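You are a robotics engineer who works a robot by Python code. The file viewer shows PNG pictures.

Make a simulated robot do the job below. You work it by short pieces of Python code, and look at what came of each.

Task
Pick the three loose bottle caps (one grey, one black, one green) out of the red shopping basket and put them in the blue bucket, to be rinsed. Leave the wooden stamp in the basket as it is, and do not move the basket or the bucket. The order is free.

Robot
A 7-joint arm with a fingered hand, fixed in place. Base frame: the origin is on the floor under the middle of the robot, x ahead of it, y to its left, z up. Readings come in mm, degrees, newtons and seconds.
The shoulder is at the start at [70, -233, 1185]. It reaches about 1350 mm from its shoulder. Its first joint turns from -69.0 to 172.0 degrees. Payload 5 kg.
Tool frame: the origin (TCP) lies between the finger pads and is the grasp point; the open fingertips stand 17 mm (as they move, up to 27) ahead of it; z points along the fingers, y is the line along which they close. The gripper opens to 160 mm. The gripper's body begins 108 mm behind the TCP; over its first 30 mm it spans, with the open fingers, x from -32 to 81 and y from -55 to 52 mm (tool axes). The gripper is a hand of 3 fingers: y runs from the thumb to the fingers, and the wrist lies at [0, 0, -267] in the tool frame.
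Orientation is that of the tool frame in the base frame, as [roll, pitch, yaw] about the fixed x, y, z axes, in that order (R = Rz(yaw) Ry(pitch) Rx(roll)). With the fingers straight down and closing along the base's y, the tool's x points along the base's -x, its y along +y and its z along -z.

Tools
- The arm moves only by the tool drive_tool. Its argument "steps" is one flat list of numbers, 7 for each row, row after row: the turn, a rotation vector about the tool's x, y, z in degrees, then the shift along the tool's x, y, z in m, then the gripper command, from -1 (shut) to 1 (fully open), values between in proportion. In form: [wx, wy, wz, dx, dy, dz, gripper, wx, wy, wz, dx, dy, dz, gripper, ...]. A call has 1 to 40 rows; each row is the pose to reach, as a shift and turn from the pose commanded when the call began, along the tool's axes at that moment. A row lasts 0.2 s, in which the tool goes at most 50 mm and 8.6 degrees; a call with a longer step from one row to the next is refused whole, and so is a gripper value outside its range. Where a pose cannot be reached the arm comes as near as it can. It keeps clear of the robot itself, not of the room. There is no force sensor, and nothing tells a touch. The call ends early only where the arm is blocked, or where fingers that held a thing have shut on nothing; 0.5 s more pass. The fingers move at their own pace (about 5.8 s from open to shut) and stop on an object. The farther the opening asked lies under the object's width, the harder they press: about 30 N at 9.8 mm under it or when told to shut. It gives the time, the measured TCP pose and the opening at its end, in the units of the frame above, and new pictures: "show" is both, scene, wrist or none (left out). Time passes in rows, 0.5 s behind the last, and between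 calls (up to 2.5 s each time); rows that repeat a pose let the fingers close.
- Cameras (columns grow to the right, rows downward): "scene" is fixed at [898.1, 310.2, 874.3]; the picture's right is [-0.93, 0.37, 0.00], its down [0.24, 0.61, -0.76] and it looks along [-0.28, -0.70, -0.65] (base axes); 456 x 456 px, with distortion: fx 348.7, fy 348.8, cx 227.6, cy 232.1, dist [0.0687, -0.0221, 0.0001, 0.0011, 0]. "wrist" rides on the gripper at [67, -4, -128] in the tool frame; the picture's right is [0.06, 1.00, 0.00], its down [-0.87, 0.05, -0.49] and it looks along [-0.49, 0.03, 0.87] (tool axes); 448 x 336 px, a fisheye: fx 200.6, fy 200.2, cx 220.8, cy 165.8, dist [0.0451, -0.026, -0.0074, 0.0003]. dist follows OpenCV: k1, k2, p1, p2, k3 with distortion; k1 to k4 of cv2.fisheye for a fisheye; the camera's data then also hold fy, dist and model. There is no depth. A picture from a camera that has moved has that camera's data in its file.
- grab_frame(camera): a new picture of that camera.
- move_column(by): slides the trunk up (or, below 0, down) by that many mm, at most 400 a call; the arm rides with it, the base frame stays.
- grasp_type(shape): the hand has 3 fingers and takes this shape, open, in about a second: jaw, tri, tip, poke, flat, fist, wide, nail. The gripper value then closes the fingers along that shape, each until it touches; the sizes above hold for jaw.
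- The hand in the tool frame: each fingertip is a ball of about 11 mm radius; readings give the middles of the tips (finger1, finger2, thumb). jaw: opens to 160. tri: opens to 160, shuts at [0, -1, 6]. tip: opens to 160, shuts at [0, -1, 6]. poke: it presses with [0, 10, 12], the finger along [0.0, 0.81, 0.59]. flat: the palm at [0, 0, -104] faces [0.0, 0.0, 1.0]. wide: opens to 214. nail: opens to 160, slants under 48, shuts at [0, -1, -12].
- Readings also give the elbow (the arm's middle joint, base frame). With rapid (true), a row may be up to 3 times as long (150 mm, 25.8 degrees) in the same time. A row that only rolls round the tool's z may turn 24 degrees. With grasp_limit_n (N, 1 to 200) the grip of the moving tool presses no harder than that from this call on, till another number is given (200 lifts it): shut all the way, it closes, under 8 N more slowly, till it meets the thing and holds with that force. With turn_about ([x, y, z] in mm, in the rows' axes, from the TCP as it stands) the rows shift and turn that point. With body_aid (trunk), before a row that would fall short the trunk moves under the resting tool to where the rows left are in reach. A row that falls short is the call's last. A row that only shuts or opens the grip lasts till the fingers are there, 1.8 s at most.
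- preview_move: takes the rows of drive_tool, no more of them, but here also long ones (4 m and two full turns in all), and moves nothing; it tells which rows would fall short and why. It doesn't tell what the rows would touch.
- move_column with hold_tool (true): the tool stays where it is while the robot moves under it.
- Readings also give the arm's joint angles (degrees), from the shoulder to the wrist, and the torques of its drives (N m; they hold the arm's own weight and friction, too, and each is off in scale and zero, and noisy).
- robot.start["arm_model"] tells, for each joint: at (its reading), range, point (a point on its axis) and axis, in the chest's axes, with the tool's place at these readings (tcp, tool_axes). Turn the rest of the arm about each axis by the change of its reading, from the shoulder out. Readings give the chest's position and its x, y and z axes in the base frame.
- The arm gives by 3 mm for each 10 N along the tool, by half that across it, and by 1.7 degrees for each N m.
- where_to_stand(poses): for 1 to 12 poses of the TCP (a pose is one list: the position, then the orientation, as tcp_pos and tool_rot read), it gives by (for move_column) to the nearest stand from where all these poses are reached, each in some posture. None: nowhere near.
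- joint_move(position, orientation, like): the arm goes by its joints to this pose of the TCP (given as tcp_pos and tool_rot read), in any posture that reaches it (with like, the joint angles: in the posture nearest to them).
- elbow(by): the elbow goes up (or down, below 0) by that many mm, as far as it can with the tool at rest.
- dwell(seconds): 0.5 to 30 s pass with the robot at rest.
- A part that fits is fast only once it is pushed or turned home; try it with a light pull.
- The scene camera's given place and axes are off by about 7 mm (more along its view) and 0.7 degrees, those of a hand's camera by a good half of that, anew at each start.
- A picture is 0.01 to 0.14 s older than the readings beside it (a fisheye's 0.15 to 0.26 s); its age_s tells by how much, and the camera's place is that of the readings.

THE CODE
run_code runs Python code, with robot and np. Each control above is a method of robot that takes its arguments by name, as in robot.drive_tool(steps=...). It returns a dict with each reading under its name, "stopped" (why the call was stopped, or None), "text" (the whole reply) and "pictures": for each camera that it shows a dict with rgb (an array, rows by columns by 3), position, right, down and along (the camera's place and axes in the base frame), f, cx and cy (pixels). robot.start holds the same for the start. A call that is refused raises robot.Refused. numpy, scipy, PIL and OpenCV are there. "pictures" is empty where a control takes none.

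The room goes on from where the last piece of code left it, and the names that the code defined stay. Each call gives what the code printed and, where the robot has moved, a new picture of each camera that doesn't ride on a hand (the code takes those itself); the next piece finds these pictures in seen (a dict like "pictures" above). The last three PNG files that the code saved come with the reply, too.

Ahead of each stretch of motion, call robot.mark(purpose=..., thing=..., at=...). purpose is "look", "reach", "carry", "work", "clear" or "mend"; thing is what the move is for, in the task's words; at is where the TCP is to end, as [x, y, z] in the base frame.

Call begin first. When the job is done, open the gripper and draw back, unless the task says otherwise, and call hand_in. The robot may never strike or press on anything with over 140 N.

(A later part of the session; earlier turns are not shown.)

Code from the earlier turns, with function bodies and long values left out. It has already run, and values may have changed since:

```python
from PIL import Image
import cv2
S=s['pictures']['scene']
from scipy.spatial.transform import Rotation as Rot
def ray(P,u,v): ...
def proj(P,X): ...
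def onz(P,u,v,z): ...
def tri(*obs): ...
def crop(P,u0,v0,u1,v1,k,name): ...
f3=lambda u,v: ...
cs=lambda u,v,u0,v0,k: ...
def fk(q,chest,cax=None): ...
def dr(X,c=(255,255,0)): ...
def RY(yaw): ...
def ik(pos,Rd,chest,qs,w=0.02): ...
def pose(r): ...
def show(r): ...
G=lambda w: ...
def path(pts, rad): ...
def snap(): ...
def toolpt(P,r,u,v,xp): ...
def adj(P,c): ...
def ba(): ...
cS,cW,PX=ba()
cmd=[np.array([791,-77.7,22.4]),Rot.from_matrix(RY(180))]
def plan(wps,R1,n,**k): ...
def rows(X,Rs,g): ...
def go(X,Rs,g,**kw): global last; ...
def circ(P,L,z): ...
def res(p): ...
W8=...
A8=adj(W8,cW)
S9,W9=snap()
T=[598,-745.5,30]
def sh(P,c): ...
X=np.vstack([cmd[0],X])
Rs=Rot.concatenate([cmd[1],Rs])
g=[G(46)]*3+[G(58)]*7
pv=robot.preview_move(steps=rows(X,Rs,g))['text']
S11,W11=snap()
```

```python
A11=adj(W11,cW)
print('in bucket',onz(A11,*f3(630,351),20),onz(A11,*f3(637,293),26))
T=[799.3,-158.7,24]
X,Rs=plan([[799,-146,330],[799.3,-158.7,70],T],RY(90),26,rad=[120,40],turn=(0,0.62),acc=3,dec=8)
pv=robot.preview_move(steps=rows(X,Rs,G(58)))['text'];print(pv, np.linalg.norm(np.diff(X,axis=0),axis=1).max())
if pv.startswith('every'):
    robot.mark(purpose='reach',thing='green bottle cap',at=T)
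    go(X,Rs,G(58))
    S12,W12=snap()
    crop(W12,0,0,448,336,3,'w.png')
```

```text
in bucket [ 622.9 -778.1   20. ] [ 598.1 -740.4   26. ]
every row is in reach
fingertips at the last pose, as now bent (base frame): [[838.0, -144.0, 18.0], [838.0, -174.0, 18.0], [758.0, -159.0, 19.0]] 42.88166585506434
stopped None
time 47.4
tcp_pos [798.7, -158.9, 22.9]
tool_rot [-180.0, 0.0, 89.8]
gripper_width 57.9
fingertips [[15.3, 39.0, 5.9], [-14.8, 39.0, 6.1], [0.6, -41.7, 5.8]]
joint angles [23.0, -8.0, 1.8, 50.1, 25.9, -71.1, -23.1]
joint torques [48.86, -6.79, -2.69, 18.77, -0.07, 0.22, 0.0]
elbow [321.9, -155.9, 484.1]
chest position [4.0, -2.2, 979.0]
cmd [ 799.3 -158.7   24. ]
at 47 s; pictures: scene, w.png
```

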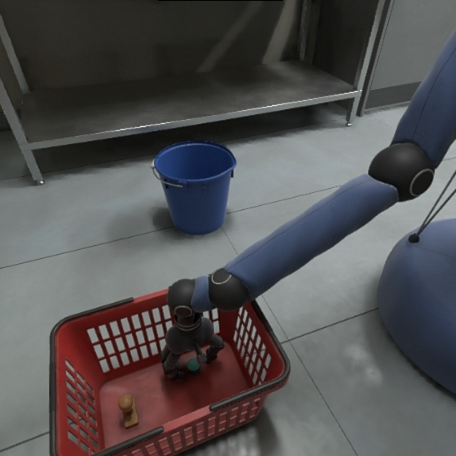

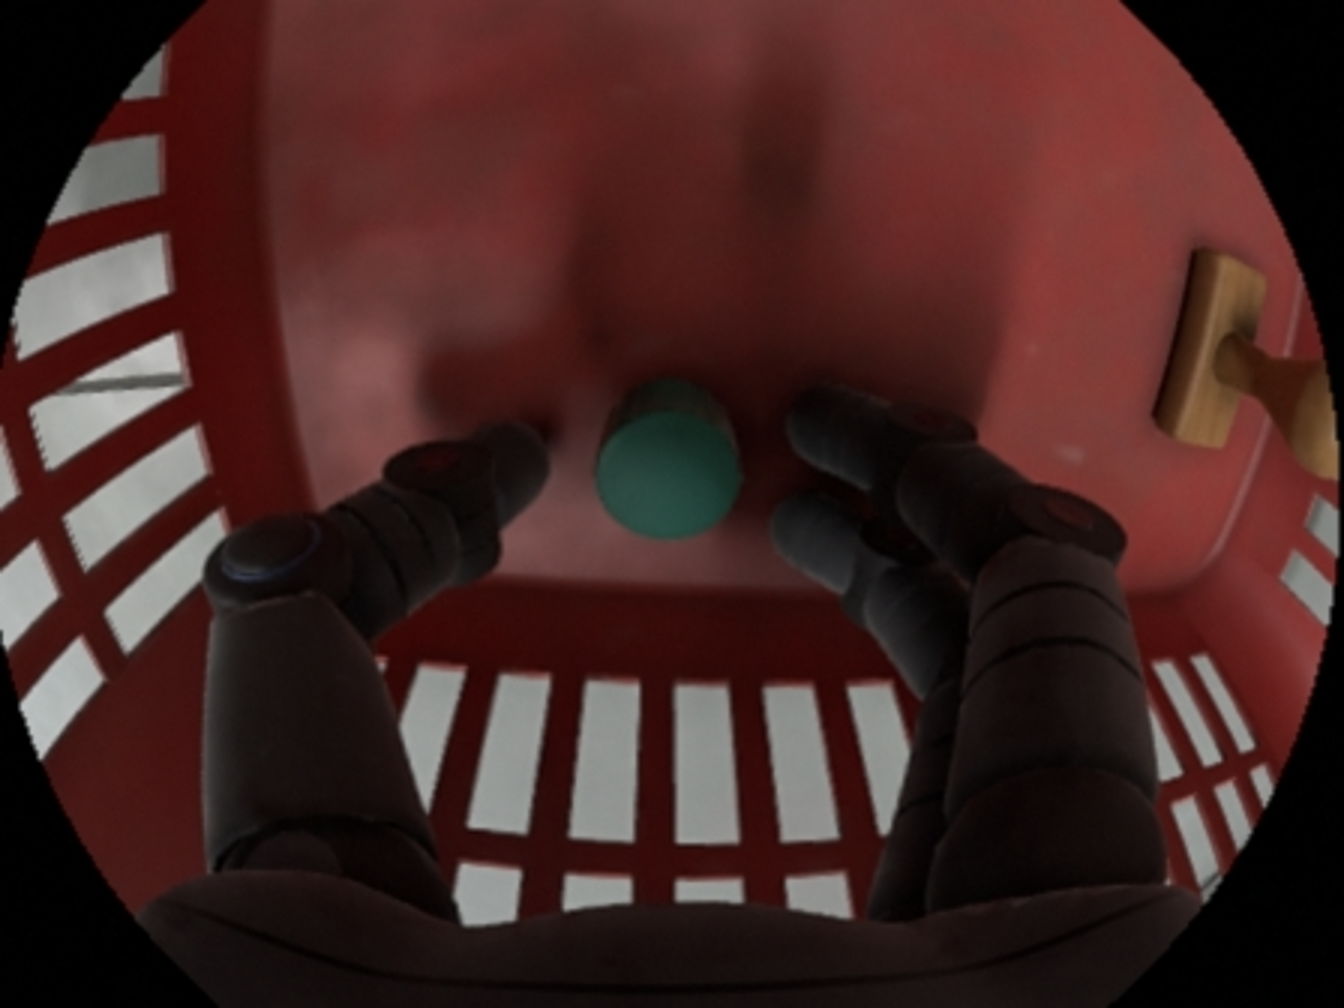

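```python
robot.mark(purpose='reach',thing='green bottle cap',at=cmd[0].tolist())
go(np.array([cmd[0]]),Rot.concatenate([cmd[1]]),-1)
S13,W13=snap();crop(W13,100,80,350,240,5,'w.png')
T=[565,-772,33]
X,Rs=plan([[799,-150,345],[568,-770,345],T],RY(22),36,rad=[115,125],turn=(0.22,0.72),acc=4,dec=8)
pv=robot.preview_move(steps=rows(X,Rs,-1))['text'];print(pv, np.linalg.norm(np.diff(X,axis=0),axis=1).max())
print(np.c_[X,Rs.as_euler('xyz',degrees=True)[:,2]])
```

```text
stopped None
time 49.6
tcp_pos [798.5, -159.1, 23.0]
tool_rot [-180.0, 0.0, 89.8]
gripper_width 24.8
fingertips [[14.1, 25.7, 5.7], [-14.5, 23.2, 6.2], [0.3, -23.5, 5.1]]
joint angles [22.9, -8.0, 1.8, 50.2, 25.9, -71.1, -23.1]
joint torques [49.51, -6.62, -2.17, 18.47, -0.04, 0.18, 0.09]
elbow [322.4, -155.1, 480.9]
chest position [4.0, -2.2, 979.0]
cmd [ 799.3 -158.7   24. ]
every row is in reach
fingertips at the last pose, as now bent (base frame): [[589.0, -791.0, 27.0], [560.0, -799.0, 27.0], [556.0, -751.0, 28.0]] 40.607467289458
[[ 799.3 -158.5   30.    90. ]
 [ 799.3 -158.1   44.7   90. ]
 [ 799.3 -157.5   68.    90. ]
 [ 799.2 -156.6  100.    90. ]
 [ 799.2 -155.5  140.6   90. ]
 [ 799.2 -154.4  181.2   90. ]
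 [ 799.1 -153.3  221.8   90. ]
 [ 798.1 -154.8  262.3   90. ]
 [ 793.3 -166.7  300.5   89.1]
 [ 783.1 -193.   329.1   86.1]
 [ 769.7 -228.7  342.5   82.3]
 [ 755.6 -266.6  345.    77.9]
 [ 741.4 -304.6  345.    72.9]
 [ 727.2 -342.7  345.    67.6]
 [ 713.  -380.7  345.    62. ]
 [ 698.9 -418.8  345.    56.3]
 [ 684.7 -456.8  345.    50.6]
 [ 670.5 -494.9  345.    45. ]
 [ 656.3 -533.   345.    39.7]
 [ 642.1 -571.   345.    34.7]
 [ 628.  -609.1  345.    30.2]
 [ 613.8 -647.1  345.    26.3]
 [ 599.6 -685.   342.2   23.2]
 [ 586.2 -720.9  329.4   22. ]
 [ 575.4 -749.5  303.2   22. ]
 [ 569.1 -765.4  266.6   22. ]
 [ 566.9 -770.6  226.5   22. ]
 [ 566.5 -771.   185.9   22. ]
 [ 566.1 -771.2  150.    22. ]
 [ 565.8 -771.4  119.    22. ]
 [ 565.6 -771.6   92.7   22. ]
 [ 565.4 -771.8   71.2   22. ]
 [ 565.2 -771.9   54.5   22. ]
 [ 565.1 -771.9   42.6   22. ]
 [ 565.  -772.    35.4   22. ]
 [ 565.  -772.    33.    22. ]]
at 50 s; pictures: scene, w.png
```

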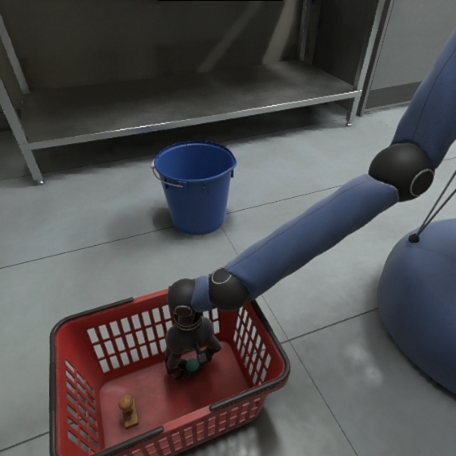

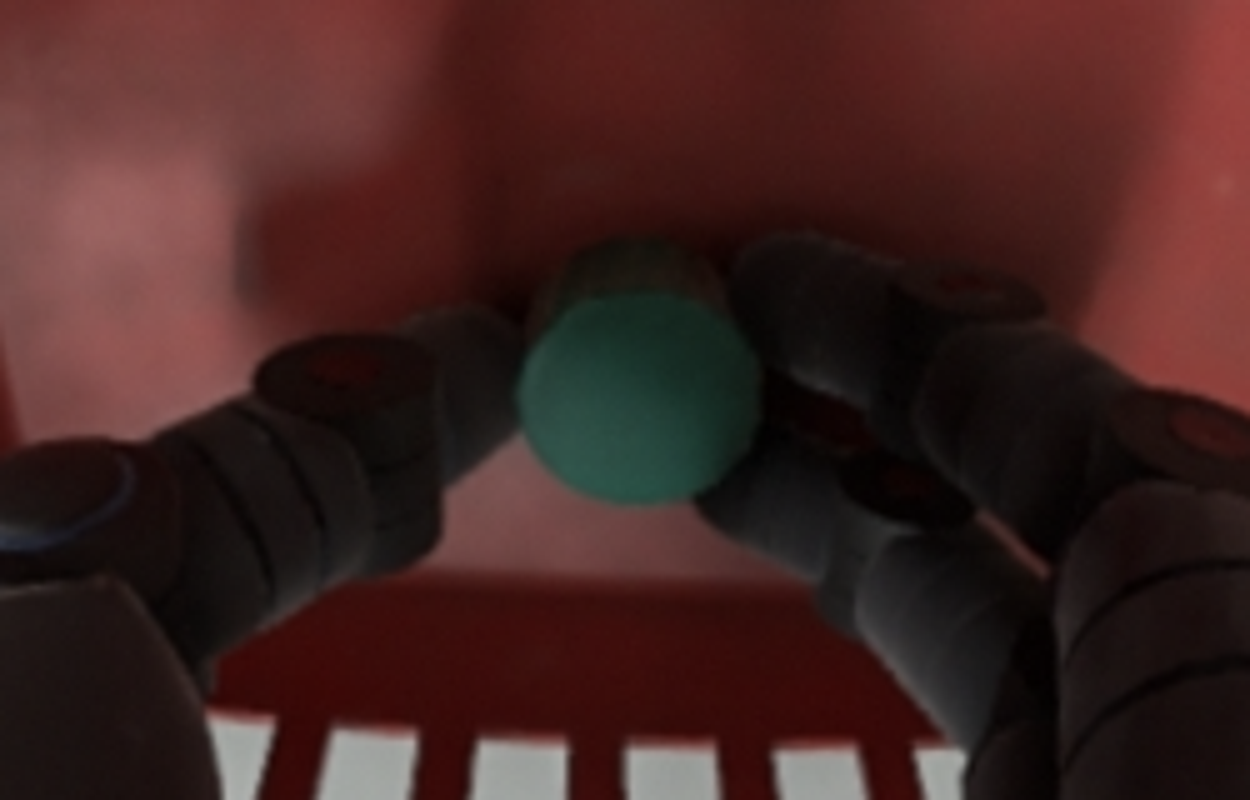

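```python
th=np.linspace(0,2*np.pi,180);RIM=np.c_[594+132*np.cos(th),-754+132*np.sin(th),np.full(180,266)]
def clr(p):
    L=np.vstack([p[3]+(p[4]-p[3])*t for t in np.linspace(0,1,60)]+[p[4]+(p[5]-p[4])*t for t in np.linspace(0,1,10)])
    return np.linalg.norm(L[:,None]-RIM,axis=2).min()-47
ch=np.array([3.4,-5,979.4])
qq,e=ik(np.array([598,-745.5,30]),RY(135),ch,np.array([17.2,13.8,43.4,53.2,8.5,-74.6,-98.5]));print('black had',clr(fk(qq,ch)[0]))
cl=[]
for j5 in (-20,0,15,30,60,90):
    qq,e=ik(np.array(T),RY(22),ch,np.array([17,14,43,53,j5,-75,20-j5]));c=clr(fk(qq,ch)[0]);cl.append(c);print(qq,round(c,1))
if min(cl)>10:
    robot.mark(purpose='carry',thing='green bottle cap',at=T)
    go(X,Rs,-1)
    S14,W14=snap()
    crop(W14,0,0,448,336,3,'w.png');crop(S14,120,90,300,250,7,'s.png')
```

```text
black had 19.054461934667444
[ 12.5  18.6  42.1  52.9 -17.9 -73.9  40.2] 16.3
[ 14.8  15.4  45.4  53.9   0.4 -75.   20.2] 17.7
[ 17.2  13.7  47.7  53.2  14.2 -74.3   5.2] 21.6
[ 20.2  12.7  50.7  51.6  26.8 -72.2  -9.1] 28.2
[ 26.9  11.8  59.5  47.5  44.1 -64.8 -31.9] 47.0
[ 32.1  11.8  68.8  44.8  51.8 -56.6 -45.6] 56.5
stopped None
time 57.1
tcp_pos [565.0, -769.5, 32.5]
tool_rot [180.0, -0.1, 22.1]
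gripper_width 25.8
fingertips [[15.1, 24.9, 6.1], [-14.5, 23.2, 6.2], [0.3, -23.5, 5.1]]
joint angles [19.8, 12.6, 50.2, 52.6, 26.0, -72.9, -8.1]
joint torques [36.68, 24.65, -2.68, 19.34, -0.02, 0.23, 0.08]
elbow [277.8, -383.8, 479.5]
chest position [2.8, -6.1, 979.9]
cmd [ 565. -772.   33.]
at 57 s; pictures: scene, w.png, s.png
```

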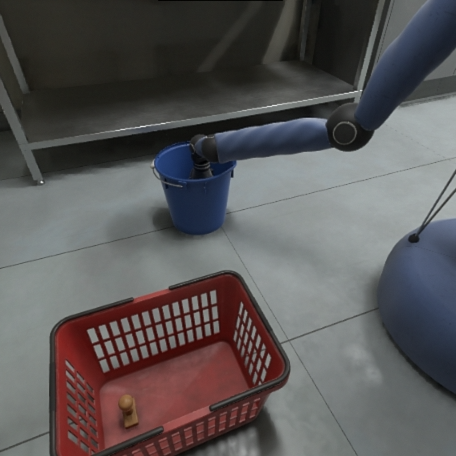

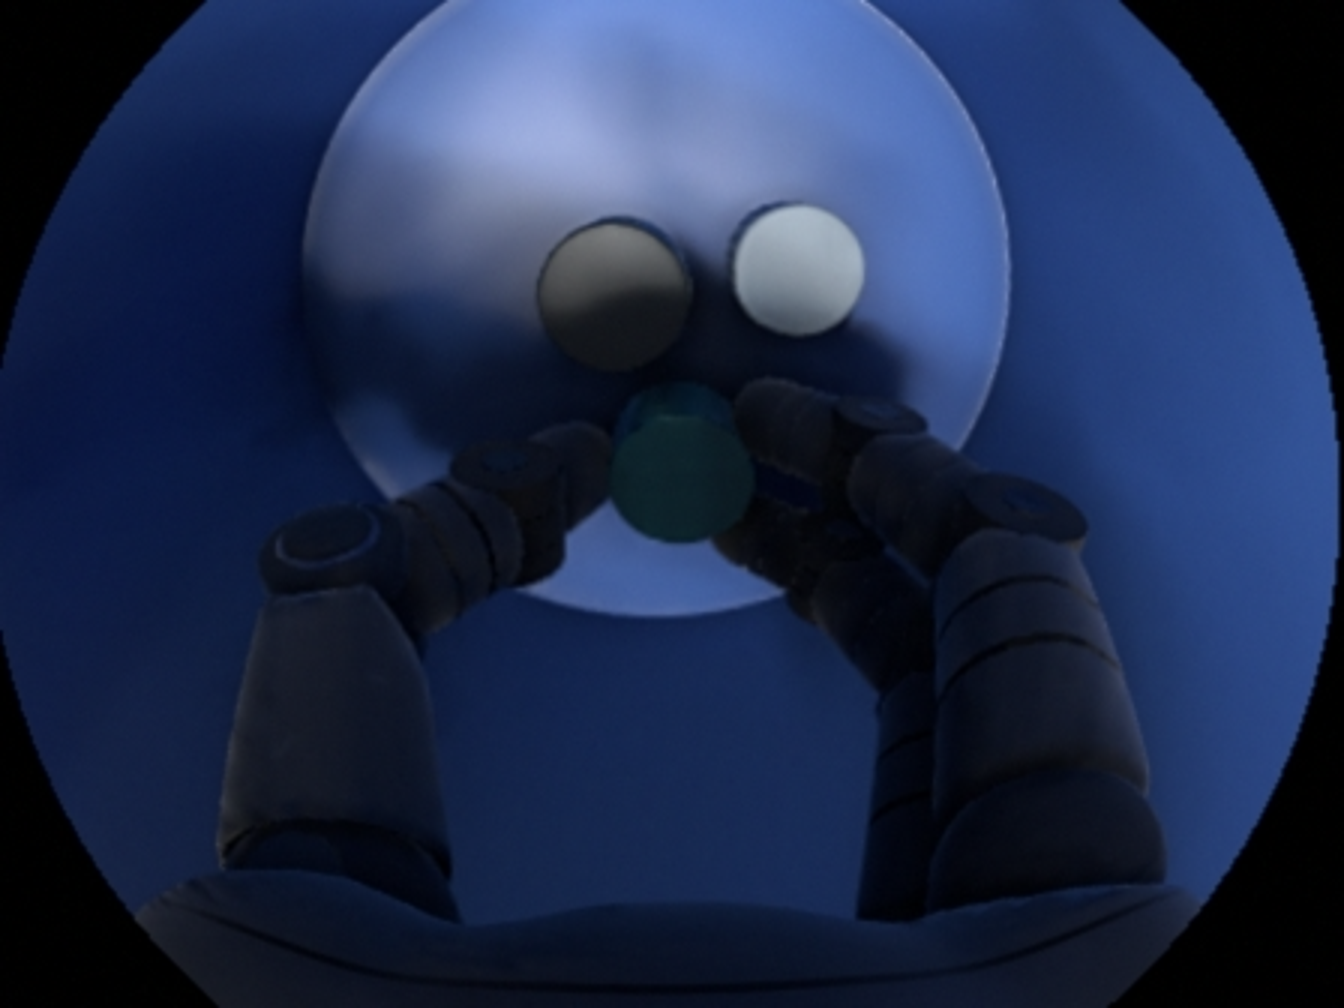

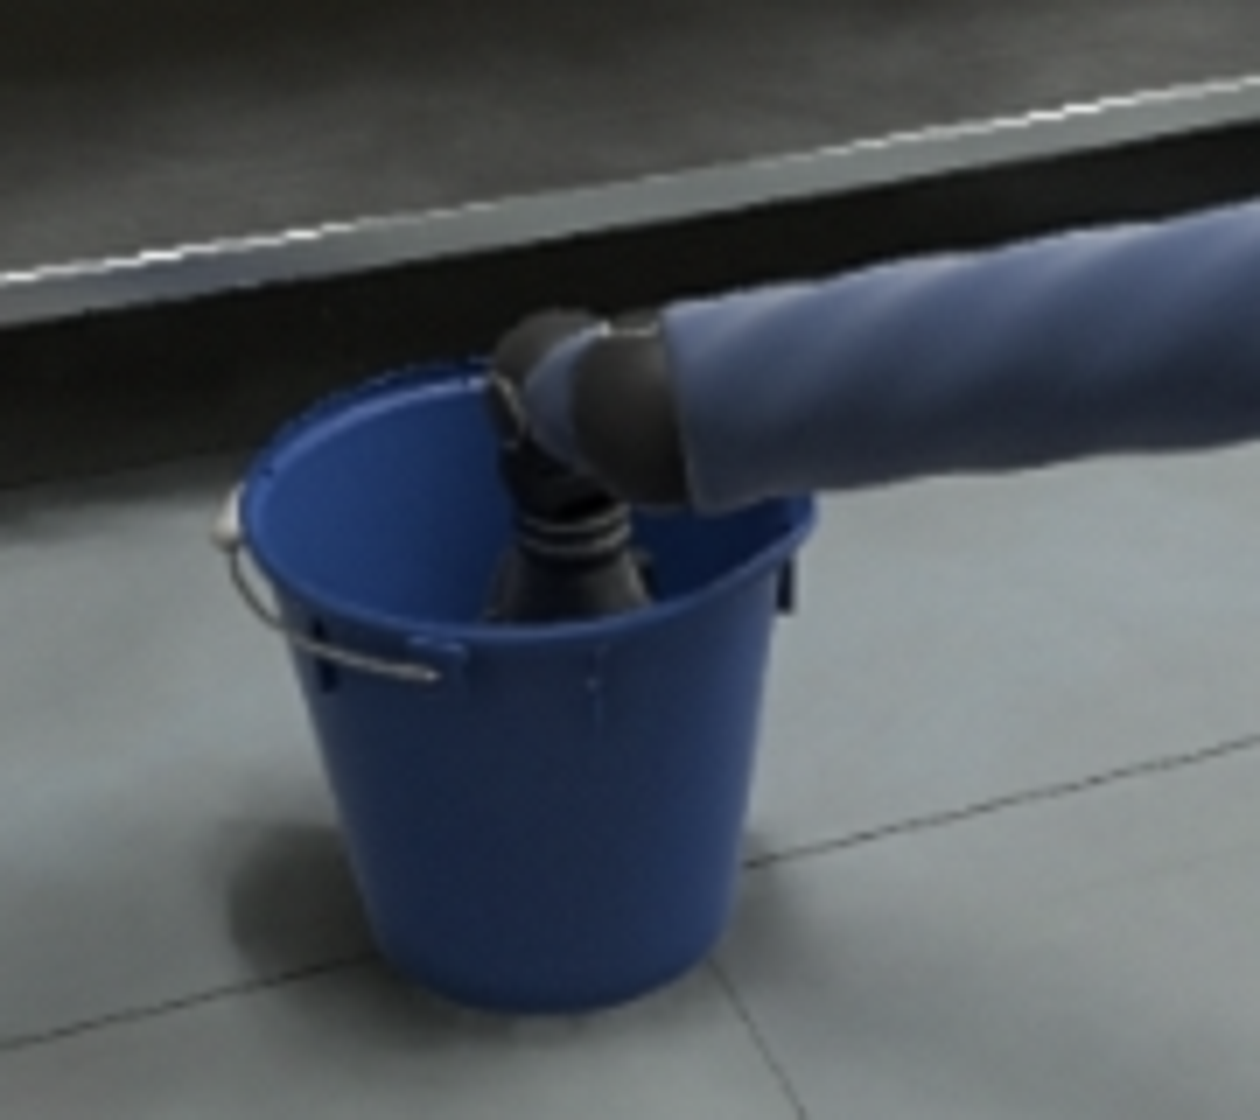

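```python
T=[590,-765,430]
Rend=(Rot.from_rotvec(np.radians(10)*np.array([-0.75,-0.66,0]))*Rot.from_matrix(RY(22))).as_matrix();print(Rend[:,2].tolist())
X,Rs=plan([[567,-772,200],T],Rend,16,rad=120,turn=(.55,1),acc=3,dec=6)
X=np.vstack([cmd[0],X]);Rs=Rot.concatenate([cmd[1],Rs])
g=[G(46)]*3+[1]*14
pv=robot.preview_move(steps=rows(X,Rs,g))['text'];print(pv)
if pv.startswith('every'):
    robot.mark(purpose='clear',thing='green bottle cap',at=T)
    go(X,Rs,g)
    S15,W15=snap()
    crop(W15,0,0,448,336,3,'w.png')
    Image.fromarray(np.hstack([S['rgb'],S15['rgb']])).resize((1824,912),Image.LANCZOS).save('s.png')
    for n,(u0,v0,u1,v1) in {'stamp':(112,390,145,432),'basket':(45,265,250,345),'bucket':(150,160,238,225)}.items():
        m=cv2.matchTemplate(S15['rgb'][v0-6:v1+6,u0-6:u1+6],S['rgb'][v0:v1,u0:u1],cv2.TM_CCOEFF_NORMED);print(n,np.array(cv2.minMaxLoc(m)[3])-6,m.max())
```

```text
[0.11460890504684135, -0.13023739209868337, -0.9848365451095416]
every row is in reach
fingertips at the last pose, as now bent (base frame): [[613.0, -783.0, 429.0], [585.0, -792.0, 427.0], [581.0, -744.0, 421.0]]
stopped None
time 61.8
tcp_pos [589.4, -765.2, 428.7]
tool_rot [170.5, -3.5, 22.4]
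gripper_width 158.9
fingertips [[15.4, 90.1, 5.9], [-15.0, 89.4, 6.0], [0.5, -92.0, 5.2]]
joint angles [8.2, 23.6, 29.3, 99.3, 36.8, -112.4, 2.1]
joint torques [30.86, 29.6, 8.86, 17.94, -0.01, 0.52, -0.03]
elbow [175.7, -473.6, 484.4]
chest position [2.3, -6.4, 979.7]
cmd [ 590. -765.  430.]
stamp [0 0] 0.98863274
basket [0 0] 0.9955001
bucket [0 0] 0.9955347
at 62 s; pictures: scene, w.png, s.png
```

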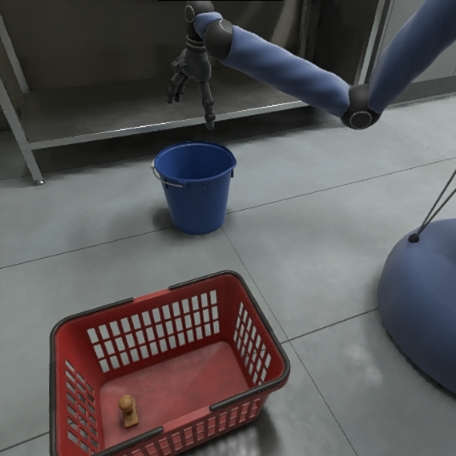

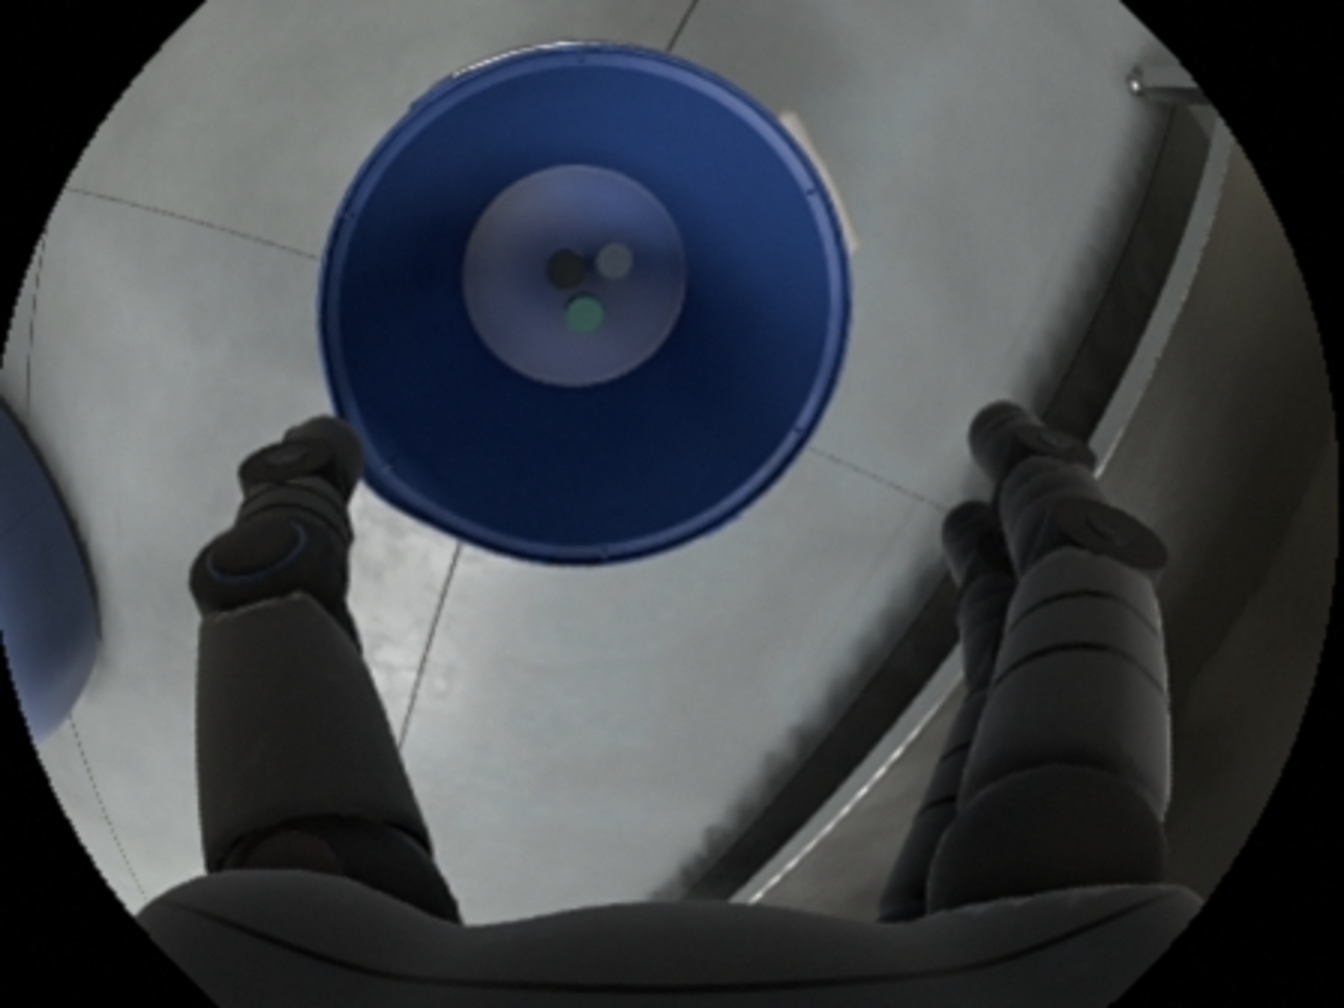

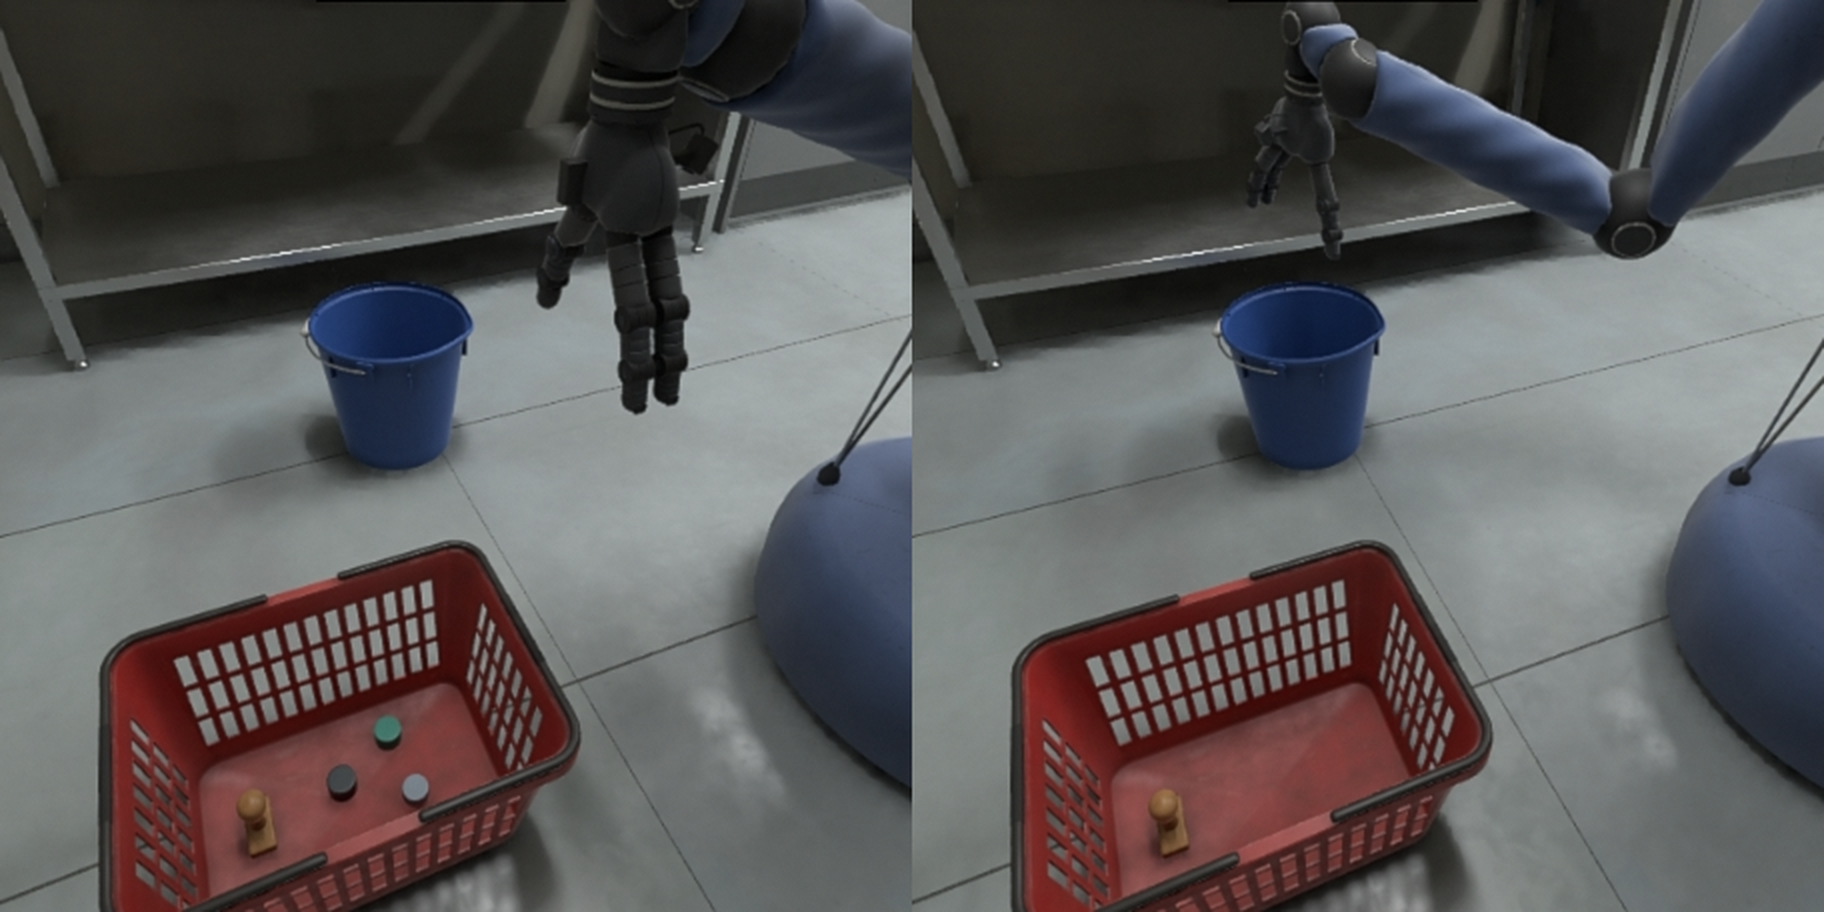

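Request:
hand_in()

```text
Handed in.
```

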